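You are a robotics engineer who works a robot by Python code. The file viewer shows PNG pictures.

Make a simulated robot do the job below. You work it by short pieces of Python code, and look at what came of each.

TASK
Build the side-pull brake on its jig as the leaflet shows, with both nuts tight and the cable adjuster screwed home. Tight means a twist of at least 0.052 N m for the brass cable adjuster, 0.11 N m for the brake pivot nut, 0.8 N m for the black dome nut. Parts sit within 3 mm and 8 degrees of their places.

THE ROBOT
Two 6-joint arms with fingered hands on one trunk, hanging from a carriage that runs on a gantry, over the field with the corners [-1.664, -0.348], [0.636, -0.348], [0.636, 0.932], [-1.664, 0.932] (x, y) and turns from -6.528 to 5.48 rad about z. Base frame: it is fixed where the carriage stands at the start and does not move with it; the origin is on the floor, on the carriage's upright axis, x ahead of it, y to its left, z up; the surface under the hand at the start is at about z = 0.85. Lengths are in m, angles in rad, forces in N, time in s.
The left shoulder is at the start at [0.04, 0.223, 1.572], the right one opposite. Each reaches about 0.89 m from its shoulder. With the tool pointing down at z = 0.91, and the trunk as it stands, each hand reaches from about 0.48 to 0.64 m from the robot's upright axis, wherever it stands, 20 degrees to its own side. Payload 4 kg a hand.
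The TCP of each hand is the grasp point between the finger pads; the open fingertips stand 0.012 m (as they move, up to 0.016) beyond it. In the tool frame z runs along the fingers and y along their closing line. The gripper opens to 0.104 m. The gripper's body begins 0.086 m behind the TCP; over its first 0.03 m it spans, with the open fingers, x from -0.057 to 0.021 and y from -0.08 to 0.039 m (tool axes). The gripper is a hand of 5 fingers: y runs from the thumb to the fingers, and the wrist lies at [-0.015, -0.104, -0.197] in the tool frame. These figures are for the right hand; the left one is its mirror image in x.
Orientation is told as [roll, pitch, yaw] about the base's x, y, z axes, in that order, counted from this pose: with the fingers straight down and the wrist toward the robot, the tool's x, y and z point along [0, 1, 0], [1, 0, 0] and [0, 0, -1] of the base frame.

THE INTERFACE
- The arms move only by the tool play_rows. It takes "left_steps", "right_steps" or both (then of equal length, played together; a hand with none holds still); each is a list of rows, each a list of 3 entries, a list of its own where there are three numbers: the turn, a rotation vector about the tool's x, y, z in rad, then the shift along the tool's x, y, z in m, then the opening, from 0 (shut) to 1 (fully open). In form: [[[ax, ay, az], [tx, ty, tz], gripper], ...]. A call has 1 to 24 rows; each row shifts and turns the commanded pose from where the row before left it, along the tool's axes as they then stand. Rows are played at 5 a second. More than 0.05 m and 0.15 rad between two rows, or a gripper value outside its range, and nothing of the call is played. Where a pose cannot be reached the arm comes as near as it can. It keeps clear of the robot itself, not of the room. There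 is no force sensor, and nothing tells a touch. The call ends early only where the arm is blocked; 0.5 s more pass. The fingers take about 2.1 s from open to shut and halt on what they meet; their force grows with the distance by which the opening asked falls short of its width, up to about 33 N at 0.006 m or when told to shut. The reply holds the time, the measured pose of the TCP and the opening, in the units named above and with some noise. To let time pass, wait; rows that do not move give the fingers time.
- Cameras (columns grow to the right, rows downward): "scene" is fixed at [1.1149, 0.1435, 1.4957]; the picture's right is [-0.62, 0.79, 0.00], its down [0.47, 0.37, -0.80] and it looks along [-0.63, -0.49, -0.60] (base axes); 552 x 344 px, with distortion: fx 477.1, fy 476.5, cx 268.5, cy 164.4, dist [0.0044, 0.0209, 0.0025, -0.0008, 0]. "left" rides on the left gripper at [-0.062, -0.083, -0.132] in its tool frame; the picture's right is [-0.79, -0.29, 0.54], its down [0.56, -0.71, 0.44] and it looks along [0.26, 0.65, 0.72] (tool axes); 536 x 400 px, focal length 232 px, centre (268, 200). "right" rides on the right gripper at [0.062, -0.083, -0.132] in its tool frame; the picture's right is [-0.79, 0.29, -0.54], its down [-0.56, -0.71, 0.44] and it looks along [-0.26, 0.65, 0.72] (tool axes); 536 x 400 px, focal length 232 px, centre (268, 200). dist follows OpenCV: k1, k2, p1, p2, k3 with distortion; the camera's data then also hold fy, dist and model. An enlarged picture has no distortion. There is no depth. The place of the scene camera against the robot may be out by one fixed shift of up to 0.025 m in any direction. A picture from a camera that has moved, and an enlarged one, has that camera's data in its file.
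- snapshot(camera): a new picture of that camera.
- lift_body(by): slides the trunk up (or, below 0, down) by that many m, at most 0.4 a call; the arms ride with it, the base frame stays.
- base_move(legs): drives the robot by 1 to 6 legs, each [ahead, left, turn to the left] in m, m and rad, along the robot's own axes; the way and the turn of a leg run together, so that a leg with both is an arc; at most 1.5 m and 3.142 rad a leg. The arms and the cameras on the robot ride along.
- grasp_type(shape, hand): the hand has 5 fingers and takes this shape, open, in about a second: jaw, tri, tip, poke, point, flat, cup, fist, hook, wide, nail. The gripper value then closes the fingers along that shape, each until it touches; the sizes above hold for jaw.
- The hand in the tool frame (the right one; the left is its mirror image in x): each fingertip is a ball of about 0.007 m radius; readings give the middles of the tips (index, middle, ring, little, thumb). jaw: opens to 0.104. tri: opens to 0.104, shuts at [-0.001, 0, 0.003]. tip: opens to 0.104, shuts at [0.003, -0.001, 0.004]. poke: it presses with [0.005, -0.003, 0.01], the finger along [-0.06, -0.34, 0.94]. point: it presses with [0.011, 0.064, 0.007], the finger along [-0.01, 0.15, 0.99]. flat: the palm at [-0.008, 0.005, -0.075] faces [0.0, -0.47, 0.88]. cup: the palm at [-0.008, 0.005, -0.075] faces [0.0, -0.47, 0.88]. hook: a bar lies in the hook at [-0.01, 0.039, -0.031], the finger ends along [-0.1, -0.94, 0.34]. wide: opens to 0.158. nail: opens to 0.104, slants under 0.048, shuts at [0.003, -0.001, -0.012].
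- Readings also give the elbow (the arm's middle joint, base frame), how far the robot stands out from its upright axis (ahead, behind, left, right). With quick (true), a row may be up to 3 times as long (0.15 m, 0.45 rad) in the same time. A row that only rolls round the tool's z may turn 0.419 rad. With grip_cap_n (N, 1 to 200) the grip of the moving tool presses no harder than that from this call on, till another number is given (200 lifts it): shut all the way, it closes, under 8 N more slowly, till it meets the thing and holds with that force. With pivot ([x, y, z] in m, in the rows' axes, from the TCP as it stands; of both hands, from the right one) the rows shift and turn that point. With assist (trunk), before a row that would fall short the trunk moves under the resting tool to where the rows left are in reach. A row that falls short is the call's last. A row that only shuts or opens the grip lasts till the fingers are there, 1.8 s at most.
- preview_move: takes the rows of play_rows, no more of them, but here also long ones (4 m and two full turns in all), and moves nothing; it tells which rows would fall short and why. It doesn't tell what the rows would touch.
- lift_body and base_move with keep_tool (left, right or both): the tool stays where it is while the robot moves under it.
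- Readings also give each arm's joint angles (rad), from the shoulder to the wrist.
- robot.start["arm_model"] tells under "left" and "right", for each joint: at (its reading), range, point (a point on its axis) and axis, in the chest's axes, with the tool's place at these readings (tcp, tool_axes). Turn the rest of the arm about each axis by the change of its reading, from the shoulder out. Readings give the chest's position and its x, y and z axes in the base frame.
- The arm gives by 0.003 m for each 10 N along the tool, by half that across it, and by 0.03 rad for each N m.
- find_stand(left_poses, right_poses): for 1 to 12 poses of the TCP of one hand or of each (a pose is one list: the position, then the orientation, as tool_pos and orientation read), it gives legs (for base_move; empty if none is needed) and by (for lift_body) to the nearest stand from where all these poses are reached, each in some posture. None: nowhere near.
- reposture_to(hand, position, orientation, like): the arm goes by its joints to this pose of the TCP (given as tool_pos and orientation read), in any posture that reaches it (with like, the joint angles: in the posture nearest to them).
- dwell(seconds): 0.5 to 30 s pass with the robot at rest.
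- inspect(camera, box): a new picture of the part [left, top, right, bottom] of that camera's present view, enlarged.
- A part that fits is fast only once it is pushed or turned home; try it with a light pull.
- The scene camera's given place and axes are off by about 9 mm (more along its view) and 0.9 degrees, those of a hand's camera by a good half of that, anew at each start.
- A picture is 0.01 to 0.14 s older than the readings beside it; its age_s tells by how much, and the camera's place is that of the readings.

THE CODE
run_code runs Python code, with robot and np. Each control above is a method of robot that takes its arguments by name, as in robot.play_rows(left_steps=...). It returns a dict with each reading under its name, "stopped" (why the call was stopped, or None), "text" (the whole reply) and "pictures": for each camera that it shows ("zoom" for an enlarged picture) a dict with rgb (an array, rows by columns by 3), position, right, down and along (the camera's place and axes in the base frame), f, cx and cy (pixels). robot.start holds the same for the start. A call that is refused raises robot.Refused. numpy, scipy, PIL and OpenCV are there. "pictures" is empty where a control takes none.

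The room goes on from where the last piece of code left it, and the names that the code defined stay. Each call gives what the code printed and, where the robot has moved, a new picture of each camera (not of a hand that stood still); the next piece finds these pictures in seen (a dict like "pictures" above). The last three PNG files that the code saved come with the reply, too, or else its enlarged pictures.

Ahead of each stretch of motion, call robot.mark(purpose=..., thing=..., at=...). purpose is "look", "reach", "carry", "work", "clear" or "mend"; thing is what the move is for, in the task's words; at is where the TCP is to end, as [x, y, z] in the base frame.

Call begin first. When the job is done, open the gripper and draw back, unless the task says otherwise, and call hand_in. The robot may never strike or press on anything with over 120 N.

Request:
begin()

```text
The code runs in /workdir/runs/start0.
time_s: 0.0
left_tool_pos: [0.6083, -0.0153, 0.9815]
left_orientation: [0.0, 0.0, 0.0]
left_width: 0.1036
left_shape: jaw
left_fingertips: [[-0.0117, 0.058, 0.003], [0.0101, 0.0591, 0.0043], [0.0305, 0.059, -0.0006], [0.0546, 0.0548, -0.0179], [-0.0002, -0.0588, 0.002]]
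left_joint angles: [0.562, -0.278, 0.0, 0.695, 2.681, 0.66, -2.793]
left_elbow: [0.2451, 0.131, 1.3094]
right_tool_pos: [0.3717, -0.4731, 1.1288]
right_orientation: [0.001, 0.0, 0.0]
right_width: 0.1033
right_shape: jaw
right_fingertips: [[0.0111, 0.0585, 0.0032], [-0.0095, 0.0587, 0.0041], [-0.0318, 0.0595, 0.0001], [-0.0553, 0.0551, -0.0182], [0.0, -0.0585, 0.0021]]
right_joint angles: [-0.721, 1.22, 0.0, 2.007, 0.38, -0.541, 0.881]
right_elbow: [-0.02, -0.5469, 1.4605]
trunk travel left (down, up): [-0.745, 0.055]
robot x, y, heading: [0.0007, -0.0028, 0.003]
stands out: [0.684, 0.094, 0.292, 0.622]
chest position: [0.0005, 0.0003, 1.5719]
chest axes: [[1.0, 0.0, 0.0], [0.0, 1.0, 0.0], [0.0, 0.0, 1.0]]
at 0 s; pictures: scene, right, left
```

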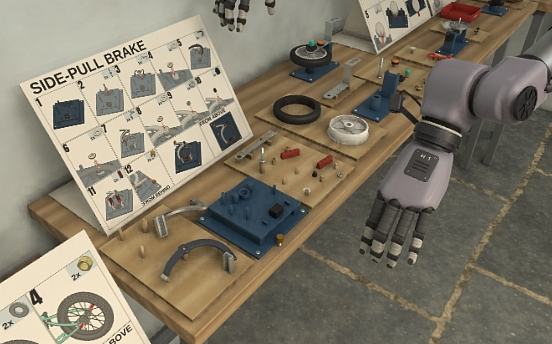

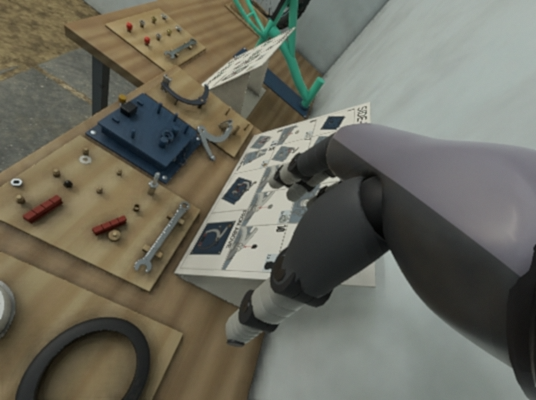

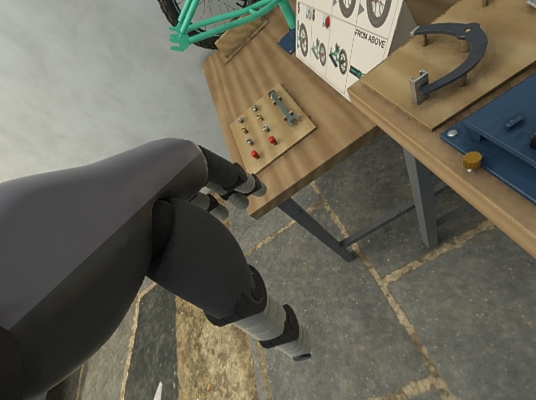

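```python
print(robot.start.keys())
for k,v in robot.start['pictures'].items():
    print(k,{a:b for a,b in v.items() if a!='rgb'})
print(robot.start['arm_model'])
from PIL import Image
import os
def zoom(cam,box,name):
    r=robot.inspect(camera=cam,box=box)
    p=r['pictures']['zoom']
    Image.fromarray(p['rgb']).save(name+'.png')
    return p
z1=zoom('scene',[20,20,150,140],'a')
z2=zoom('scene',[120,10,250,130],'b')
z3=zoom('scene',[50,120,190,240],'c')
print(z1['rgb'].shape)
```

```text
dict_keys(['stopped', 'text', 'time_s', 'left_tool_pos', 'left_orientation', 'left_width', 'left_shape', 'left_fingertips', 'left_joint angles', 'left_elbow', 'right_tool_pos', 'right_orientation', 'right_width', 'right_shape', 'right_fingertips', 'right_joint angles', 'right_elbow', 'trunk travel left (down, up)', 'robot x, y, heading', 'stands out', 'chest position', 'chest axes', 'pictures', 'arm_model'])
scene {'position': array([1.1149, 0.1435, 1.4957]), 'right': array([-0.6161,  0.7876,  0.    ]), 'down': array([ 0.4701,  0.3677, -0.8024]), 'along': array([-0.632 , -0.4944, -0.5968]), 'f': 477.1, 'cx': 268.5, 'cy': 164.4, 'fy': 476.5, 'dist': array([ 0.0044,  0.0209,  0.0025, -0.0008,  0.    ]), 'model': 'radial', 'age_s': 0.056}
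right {'position': array([ 0.2894, -0.4125,  1.261 ]), 'right': array([ 0.2879, -0.7886,  0.5433]), 'down': array([-0.7054, -0.5584, -0.4367]), 'along': array([ 0.6478, -0.2575, -0.7171]), 'f': 231.5, 'cx': 268.0, 'cy': 200.0, 'age_s': 0.048}
left {'position': array([ 0.525 , -0.0752,  1.113 ]), 'right': array([-0.2883, -0.7893, -0.5421]), 'down': array([-0.7055,  0.5578, -0.4371]), 'along': array([ 0.6474,  0.2564, -0.7177]), 'f': 231.5, 'cx': 268.0, 'cy': 200.0, 'age_s': 0.014}
{'left': {'at': [0.5613, -0.27663, 0.0, 0.69429, 2.681, 0.65886, -2.79165], 'range': [[-1.15192, 2.96706], [-0.40143, 2.56563], [0.0, 0.0], [0.03491, 2.51327], [-2.86234, 2.86234], [-2.00713, 2.00713], [-3.00197, 3.00197]], 'point': [[0.04, 0.1524, 0.0], [0.04, 0.223, 0.0], [0.0929, 0.1948, -0.0841], [0.2418, 0.129, -0.2641], [0.3245, 0.103, -0.3205], [0.5038, 0.0001, -0.3933], [0.5369, 0.0001, -0.4372]], 'axis': [[0.0, -1.0, 0.0], [0.8466, 0.0, 0.5322], [0.0, 0.0, 0.0], [-0.1454, -0.962, 0.2312], [-0.9352, 0.2099, 0.2853], [0.2738, 0.9394, 0.2063], [-0.6019, 0.0001, 0.7986]], 'slides': [False, False, False, False, False, False, False], 'tcp': [0.6082, -0.0149, -0.5905], 'tool_axes': [[0.0, 1.0, -0.0001], [1.0, 0.0, 0.0], [0.0, -0.0001, -1.0]]}, 'right': {'at': [-0.71995, 1.21946, 0.0, 2.00765, 0.38048, -0.54035, 0.88209], 'range': [[-1.15192, 2.96706], [-0.40143, 2.56563], [0.0, 0.0], [0.03491, 2.51327], [-2.86234, 2.86234], [-2.00713, 2.00713], [-3.00197, 3.00197]], 'point': [[0.04, -0.1523, 0.0], [0.04, -0.223, 0.0], [0.0166, -0.3199, -0.0267], [-0.0153, -0.5461, -0.109], [0.0649, -0.5326, -0.1727], [0.2667, -0.4889, -0.2462], [0.2998, -0.4889, -0.2901]], 'axis': [[0.0, -1.0, 0.0], [-0.7518, 0.0, 0.6594], [0.0, 0.0, 0.0], [0.6191, -0.3441, 0.7059], [0.7772, 0.3972, -0.4881], [0.6166, -0.6355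, 0.4647], [0.6019, 0.0, -0.7986]], 'slides': [False, False, False, False, False, False, False], 'tcp': [0.3712, -0.4739, -0.4434], 'tool_axes': [[0.0, 1.0, 0.0], [1.0, 0.0, 0.0001], [0.0001, 0.0, -1.0]]}}
(347, 552, 3)
at 0 s; pictures: a.png, b.png, c.png
```

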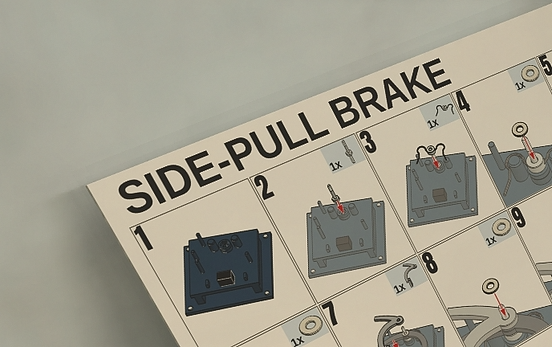

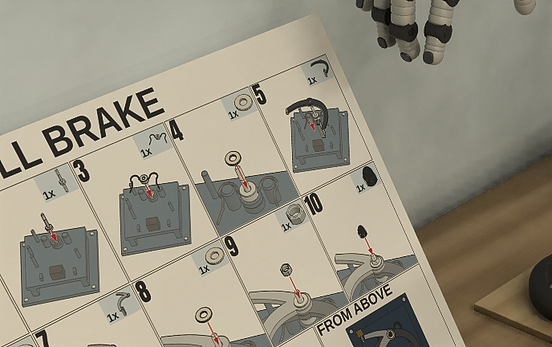

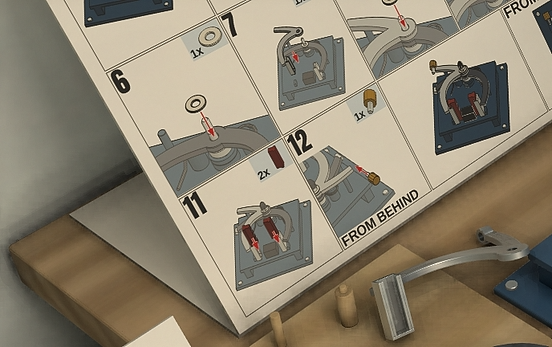

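```python
import cv2
def zz(cam,cx,cy,s=6):
    W,H=(552,344) if cam=='scene' else (536,400)
    w,h=W/s,H/s
    l=min(max(cx-w/2,0),W-w); t=min(max(cy-h/2,0),H-h)
    return robot.inspect(camera=cam,box=[l,t,l+w,t+h])['pictures']['zoom']
def save(img,name,s=1):
    if isinstance(img,dict): img=img['rgb']
    if s!=1: img=cv2.resize(img,None,fx=s,fy=s,interpolation=cv2.INTER_CUBIC)
    Image.fromarray(img).save(name+'.png')
save(zz('scene',90,105),'a',2.5)
save(zz('scene',150,75),'b',2.5)
save(zz('scene',190,70),'c',2.5)
```

```text
at 0 s; pictures: a.png, b.png, c.png
```

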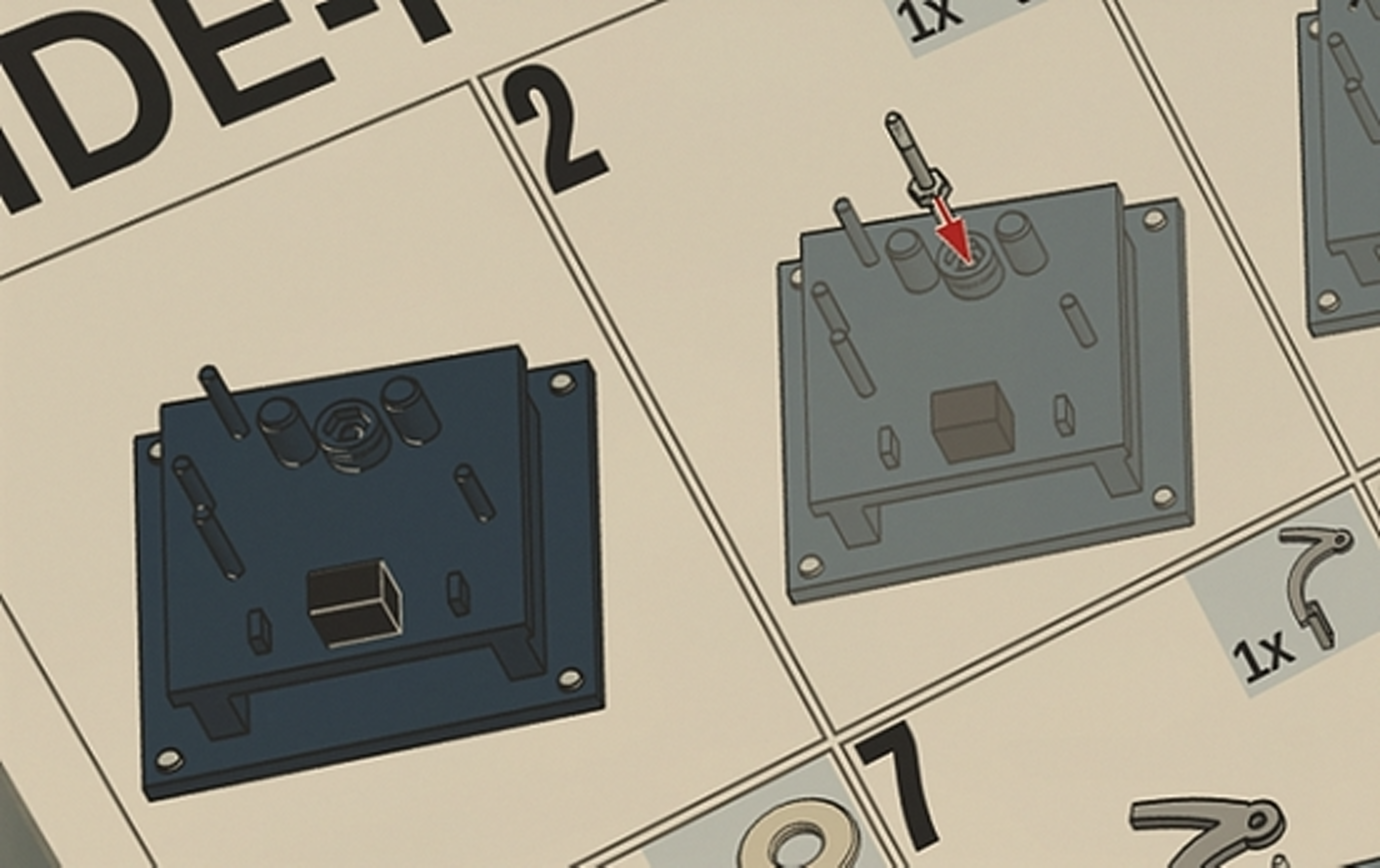

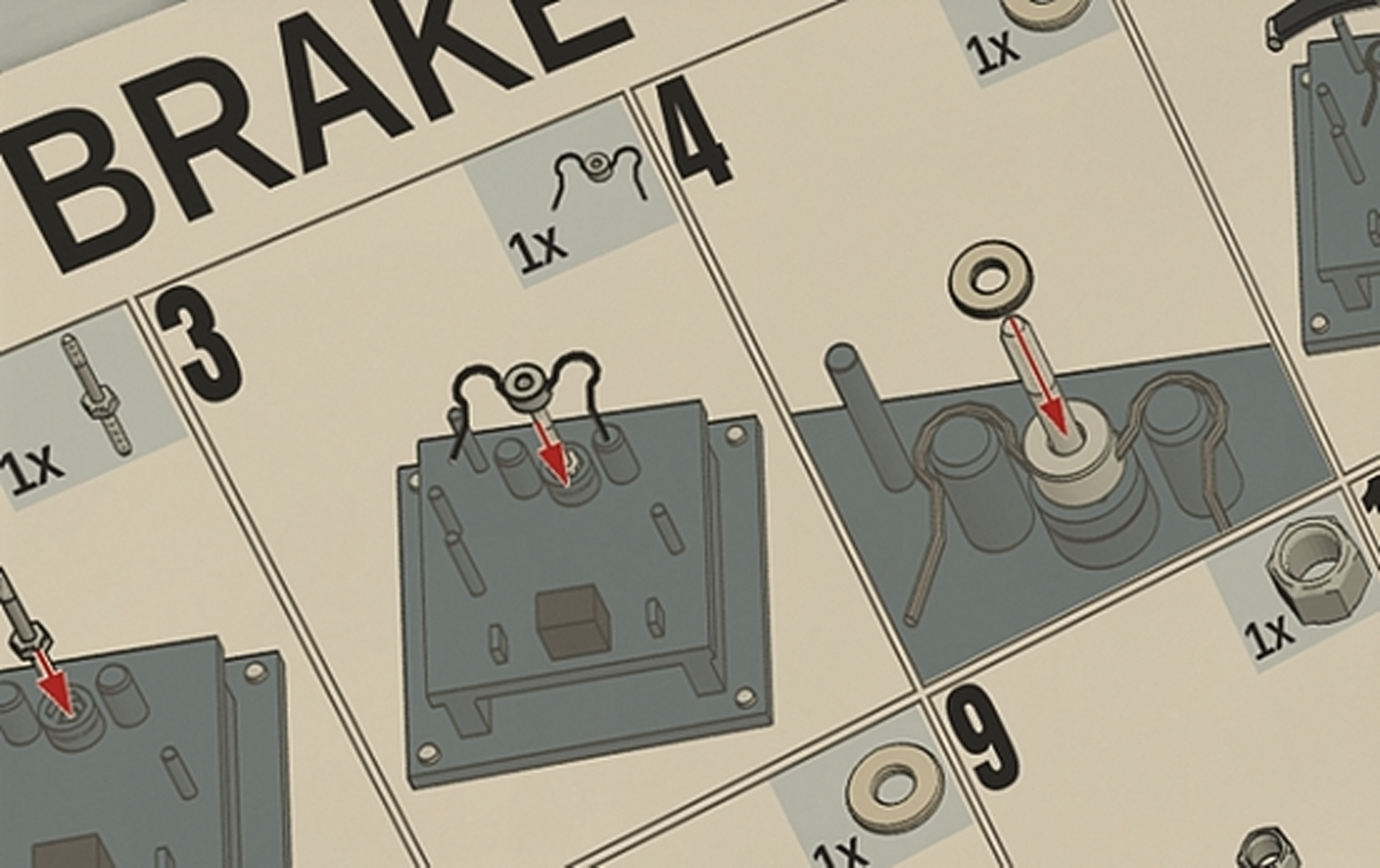

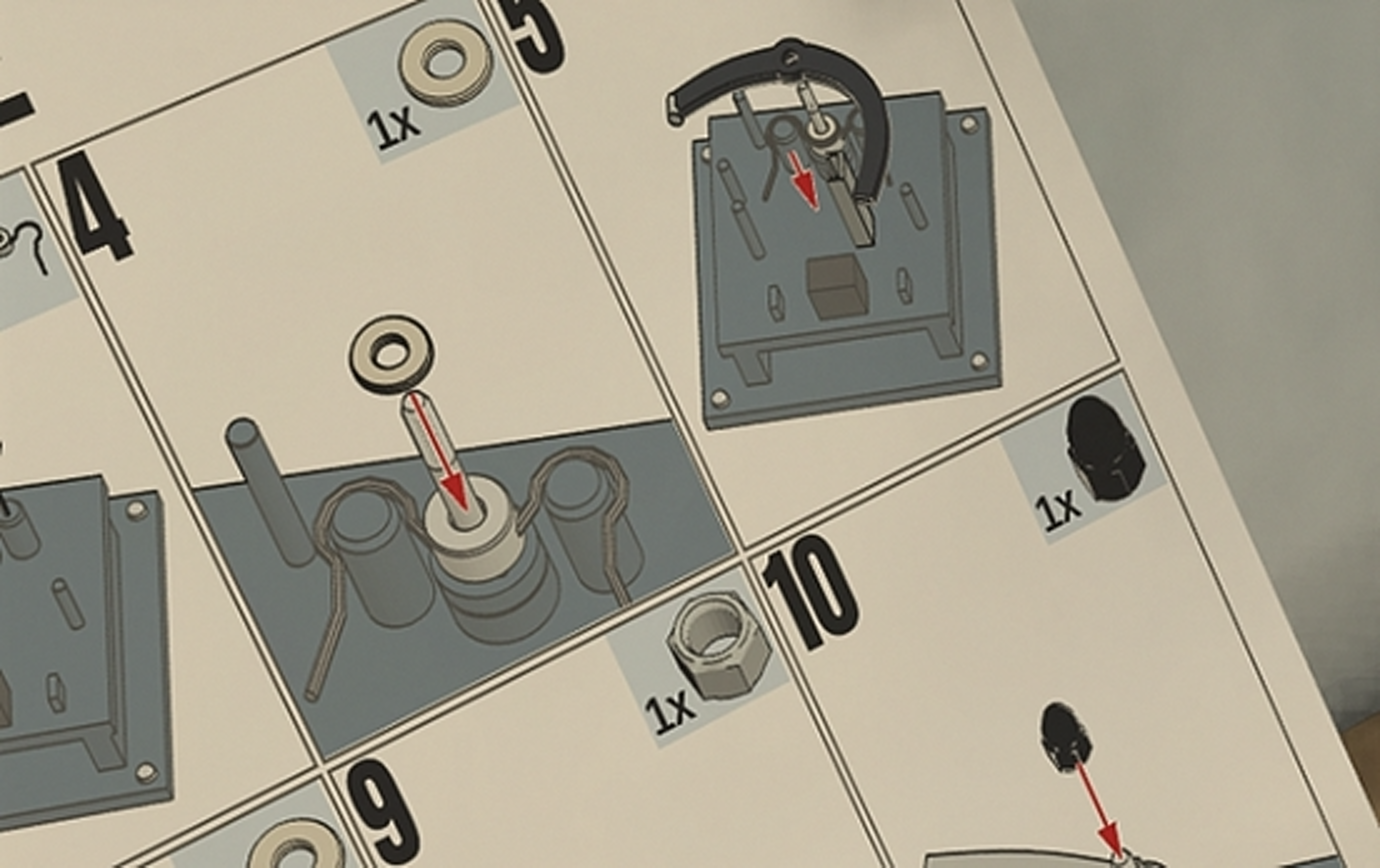

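```python
save(zz('scene',110,155),'a',2.5)
save(zz('scene',185,118),'b',2.5)
save(zz('scene',130,195),'c',2.5)
```

```text
at 0 s; pictures: a.png, b.png, c.png
```

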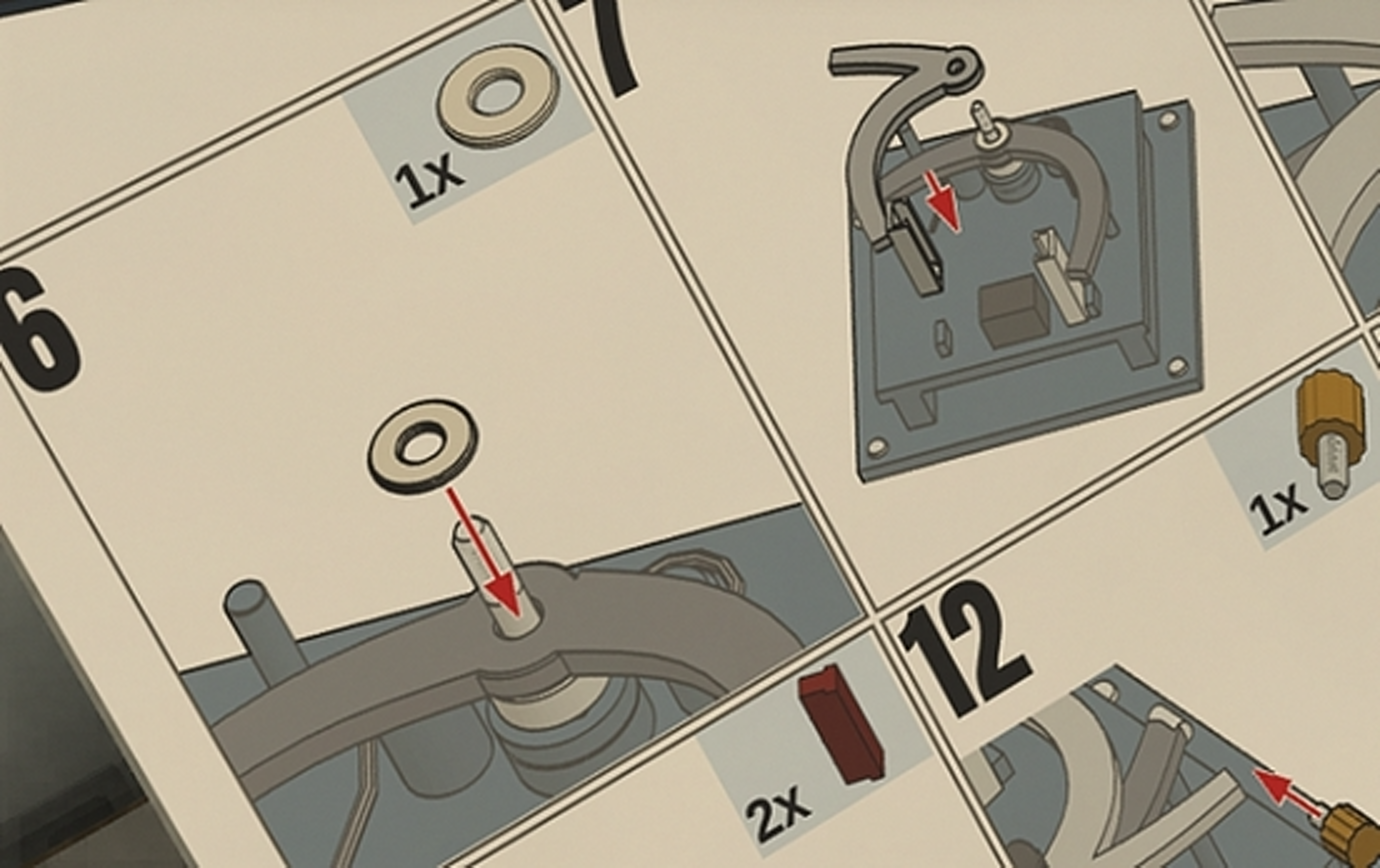

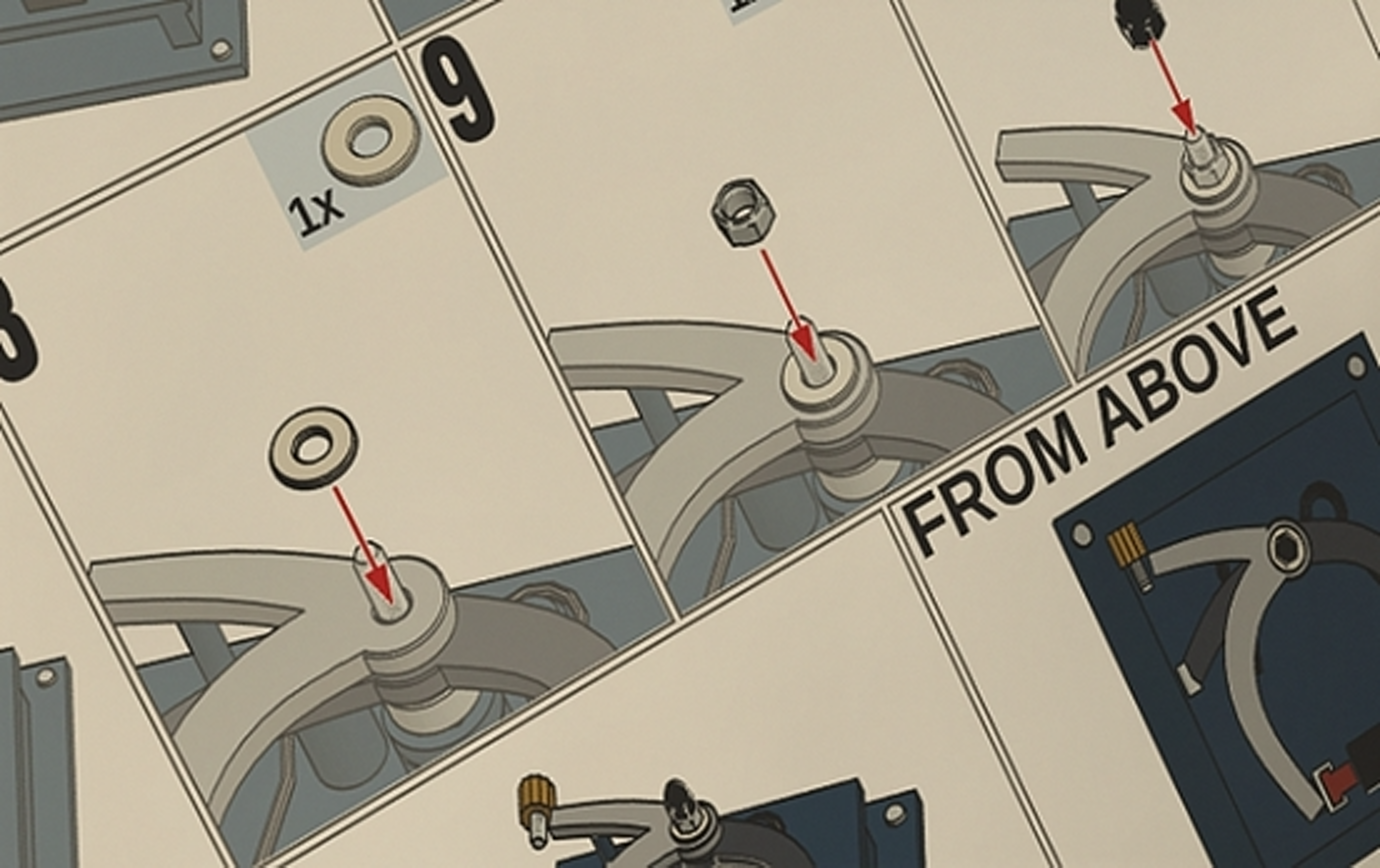

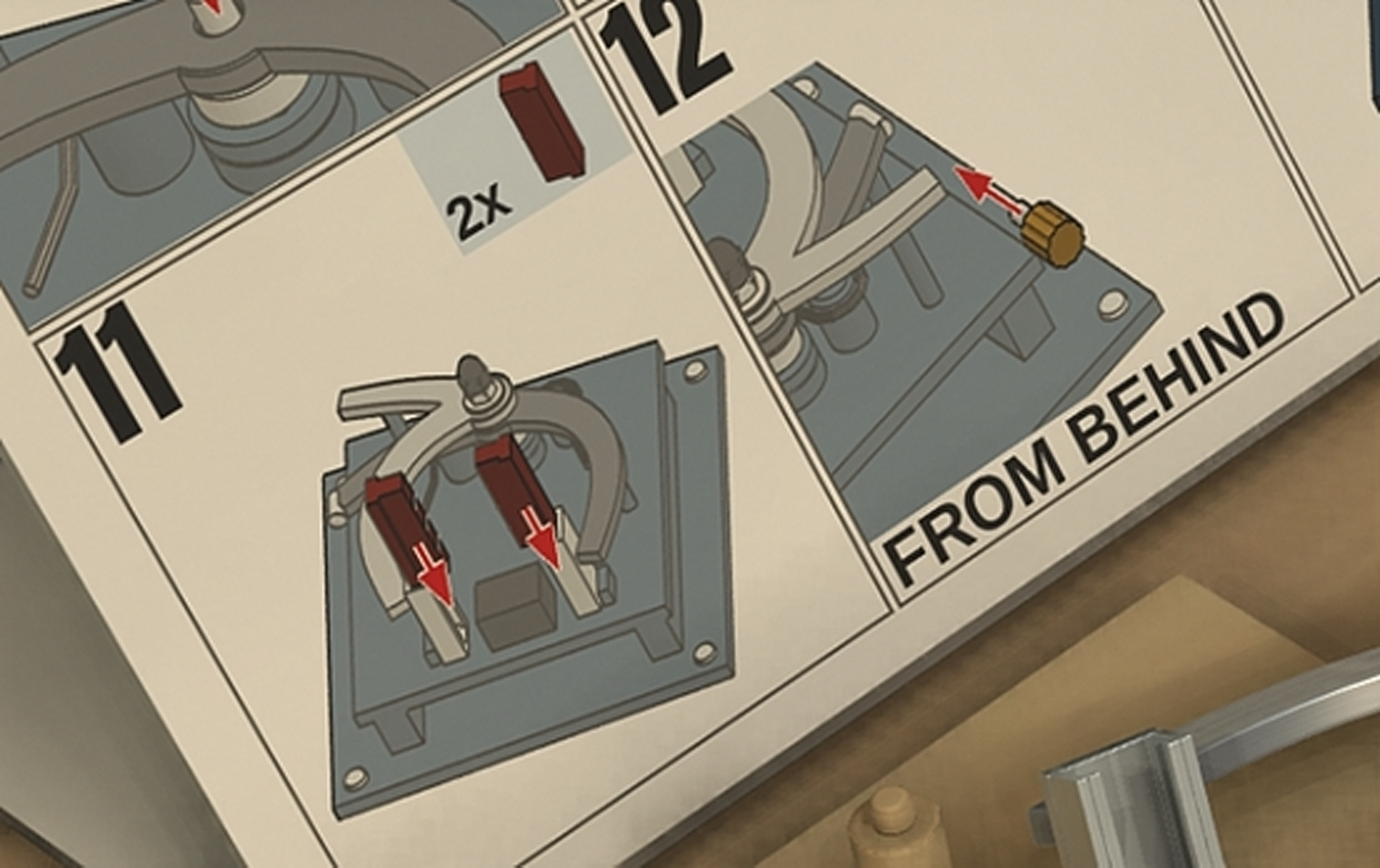

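```python
save(zz('scene',205,145),'a',2.5)
save(zz('scene',255,215,4),'b',2.5)
save(zz('scene',300,170,4),'c',2.5)
```

```text
at 0 s; pictures: a.png, b.png, c.png
```

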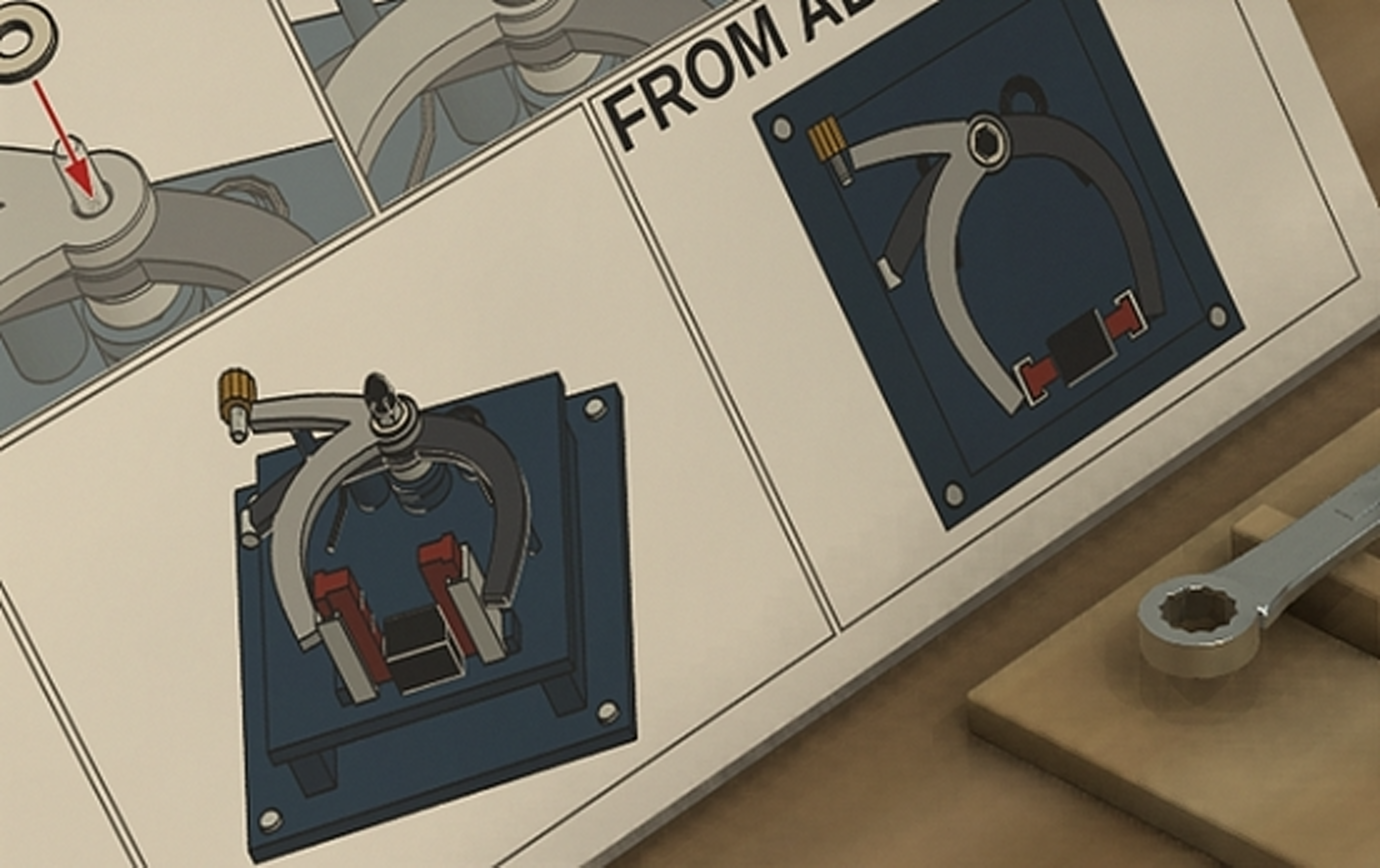

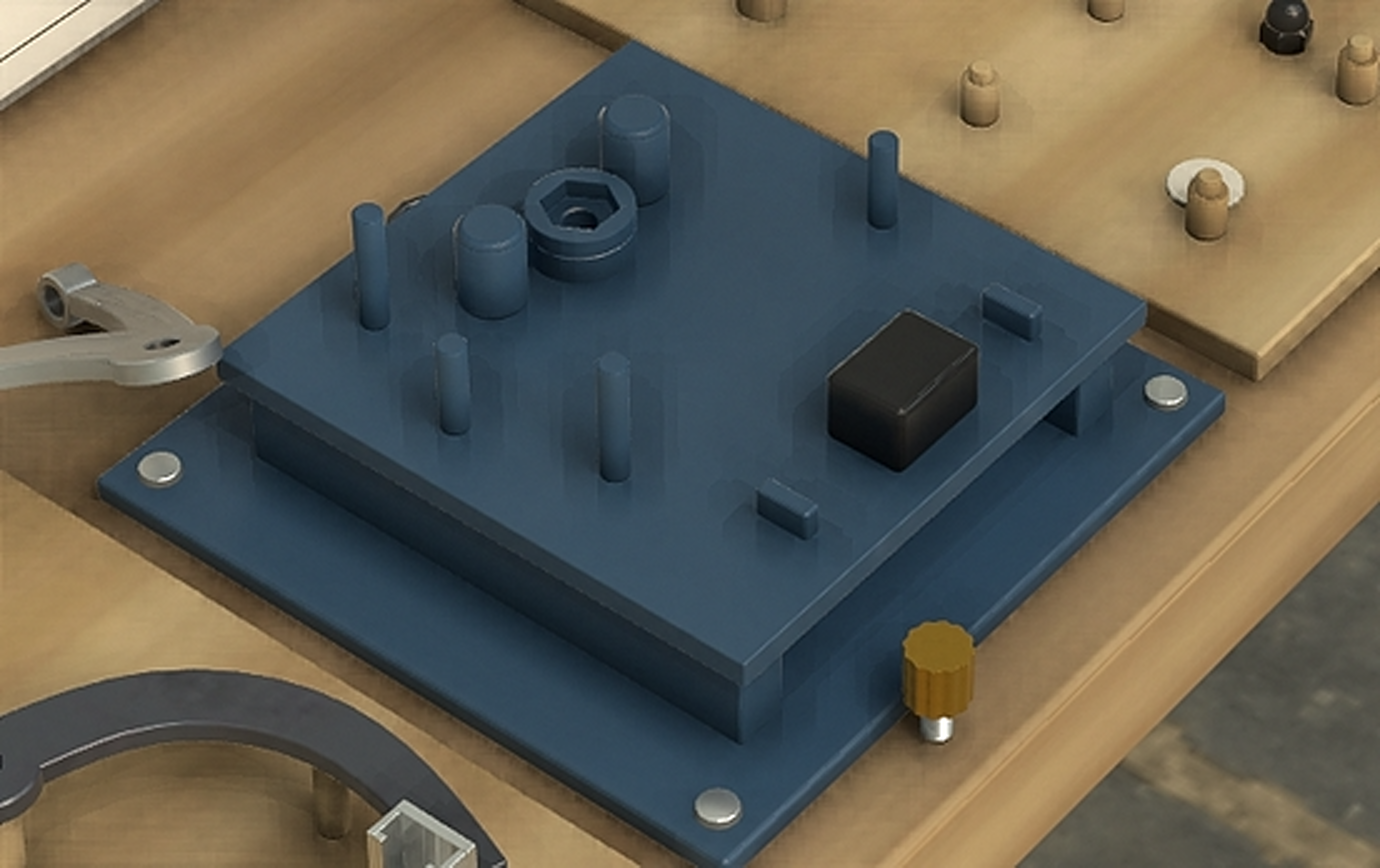

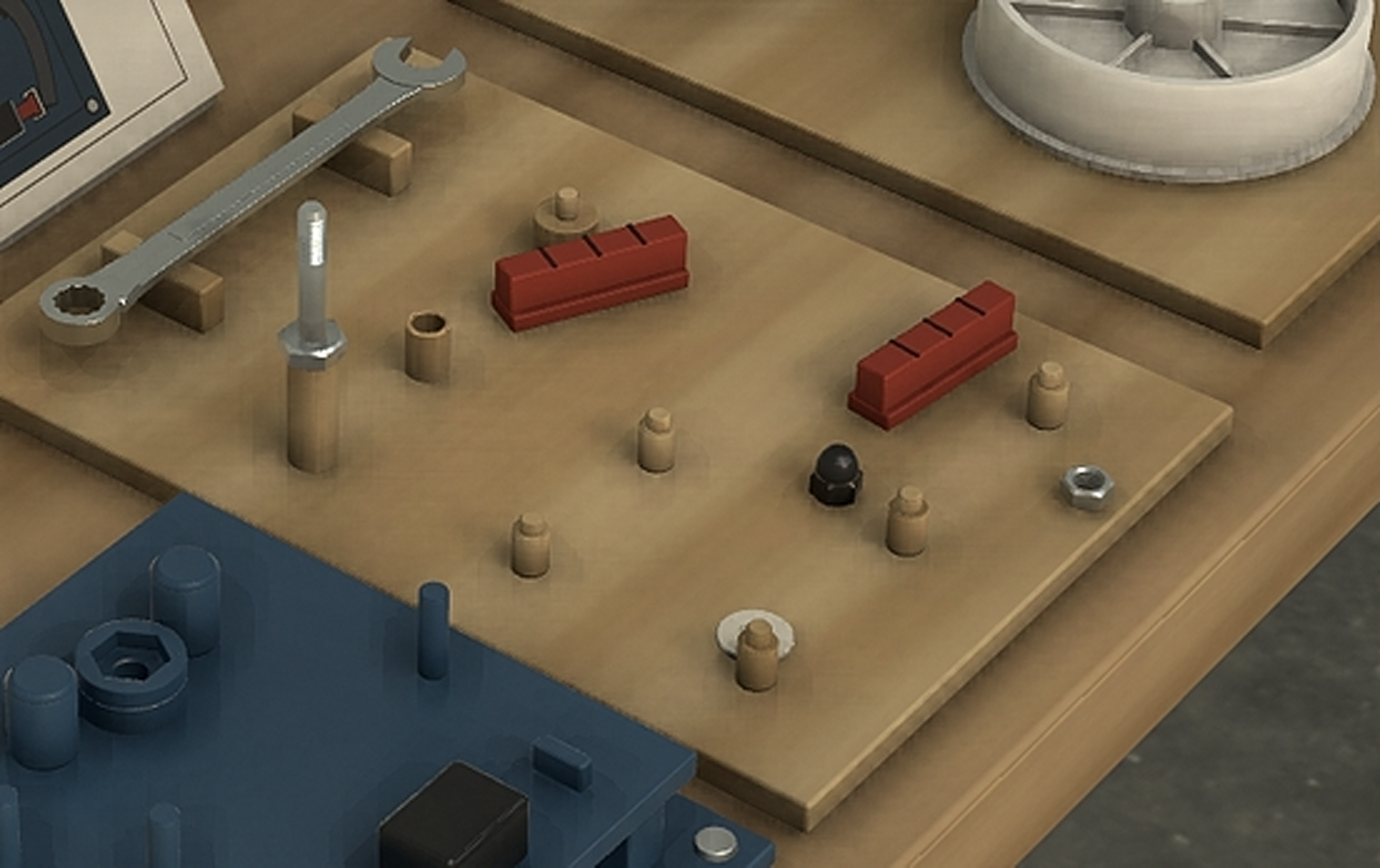

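```python
save(zz('scene',180,255,3.5),'a',2.5)
save(zz('right',110,190,2.2),'b',2.5)
save(zz('right',170,130,3.5),'c',2.5)
```

```text
at 0 s; pictures: a.png, b.png, c.png
```

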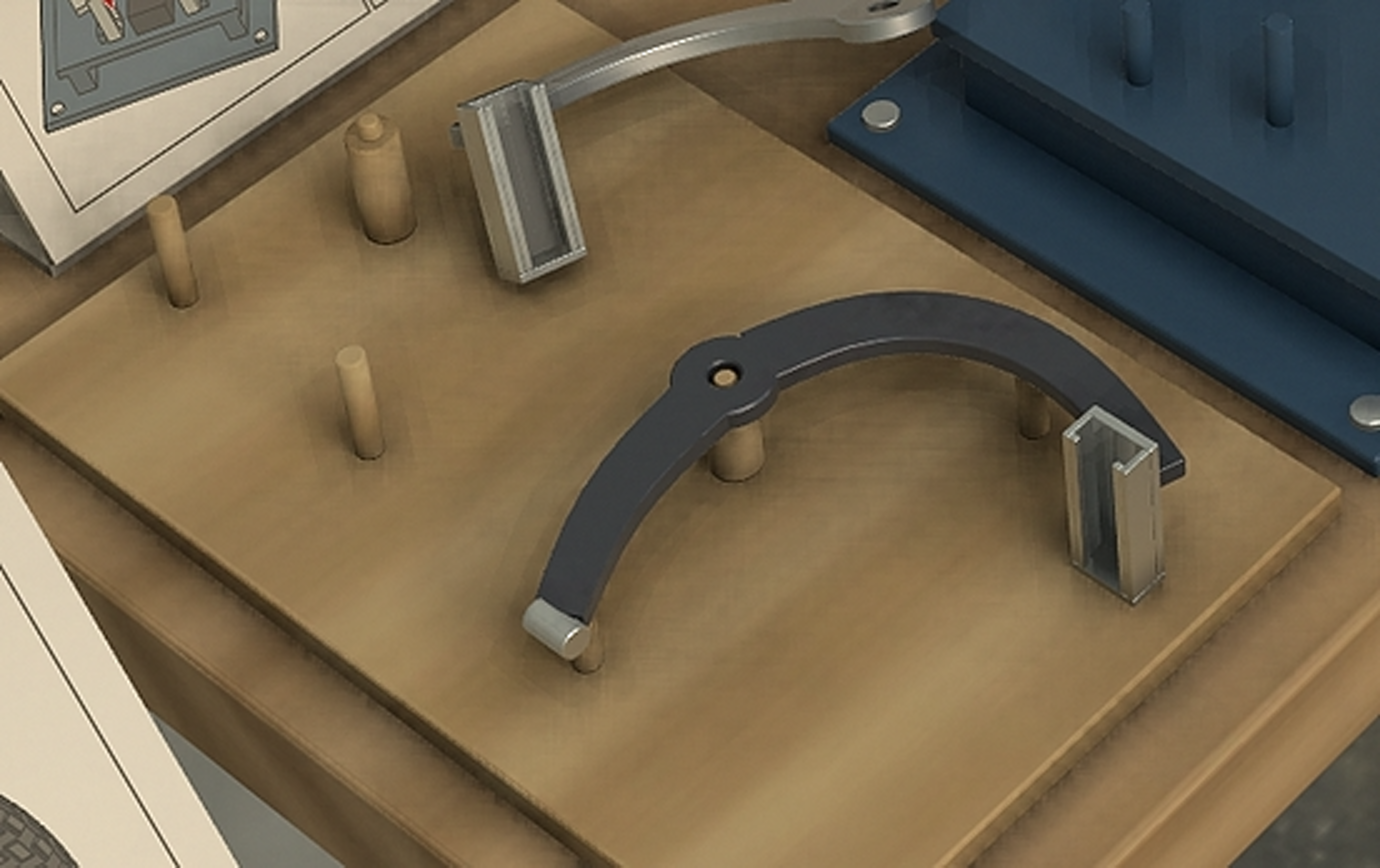

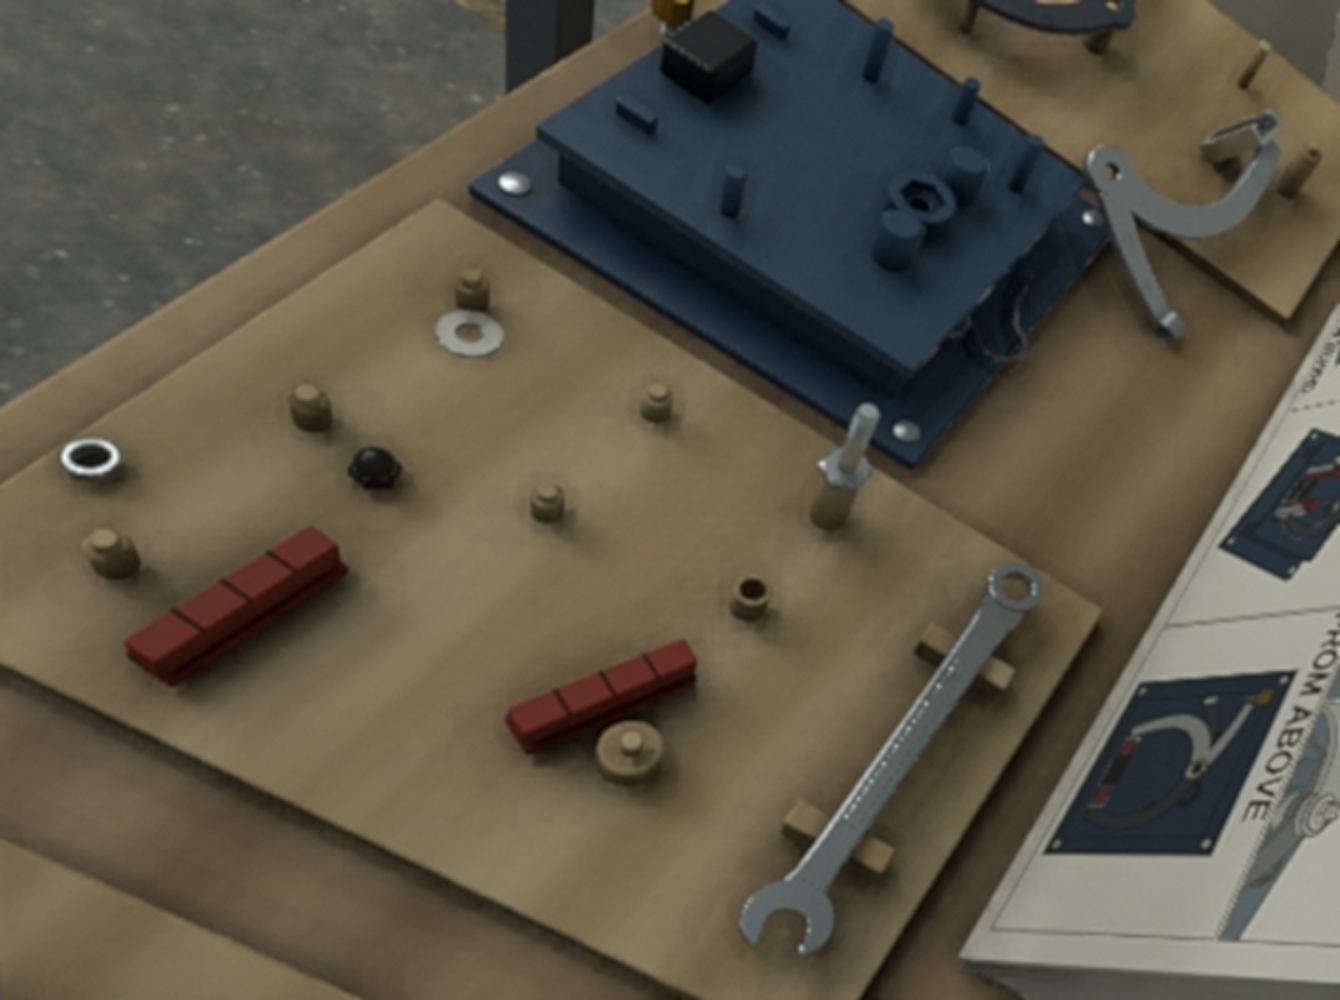

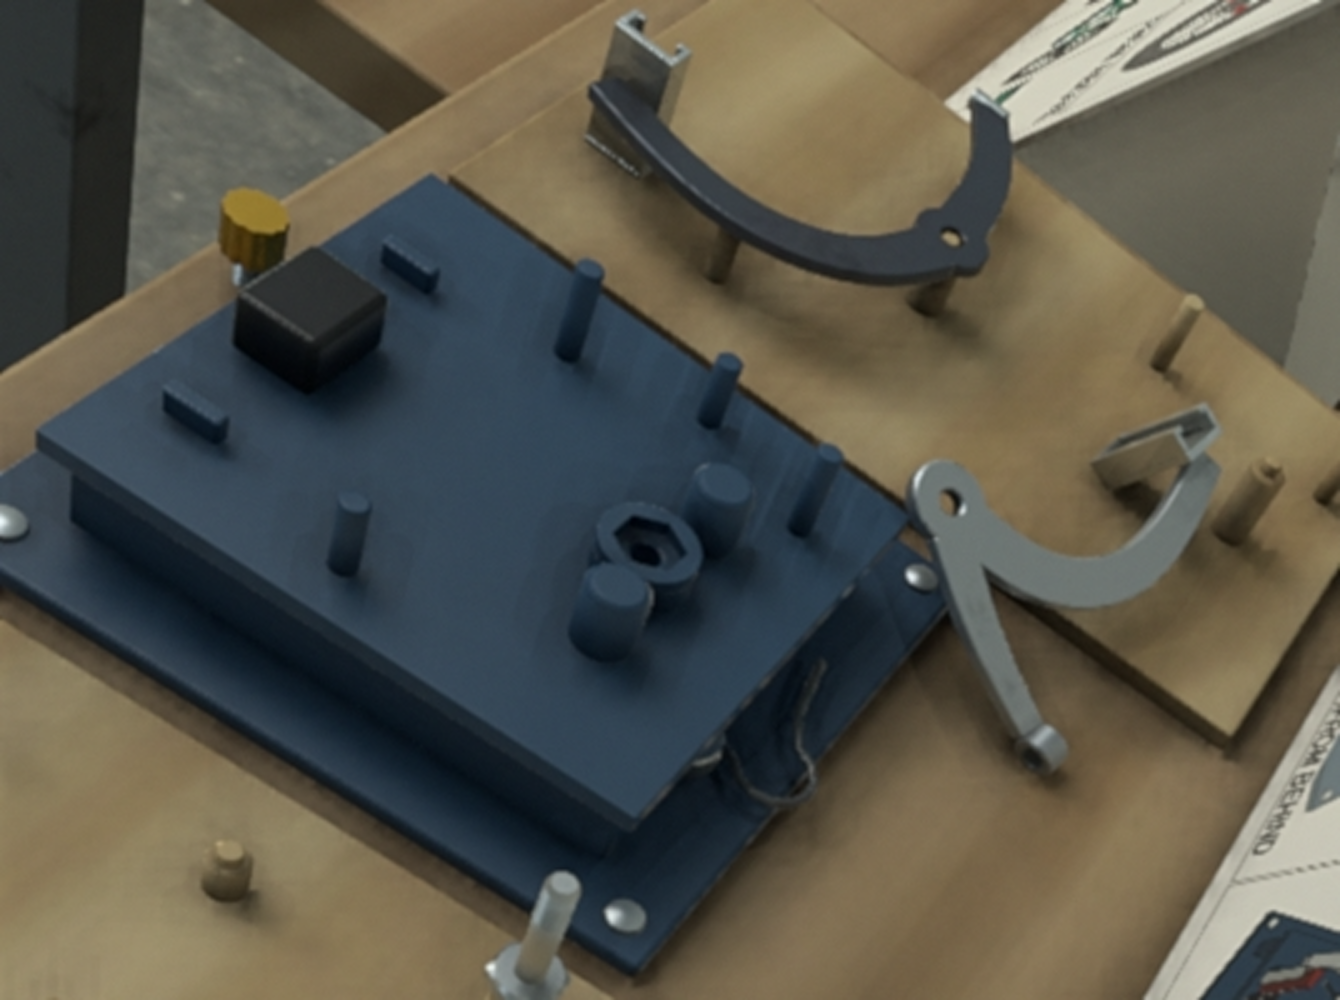

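```python
save(zz('right',183,152,6),'a',2.5)
save(zz('left',470,150,4),'b',2.5)
save(zz('scene',205,208,6),'c',2.5)
```

```text
at 0 s; pictures: a.png, b.png, c.png
```

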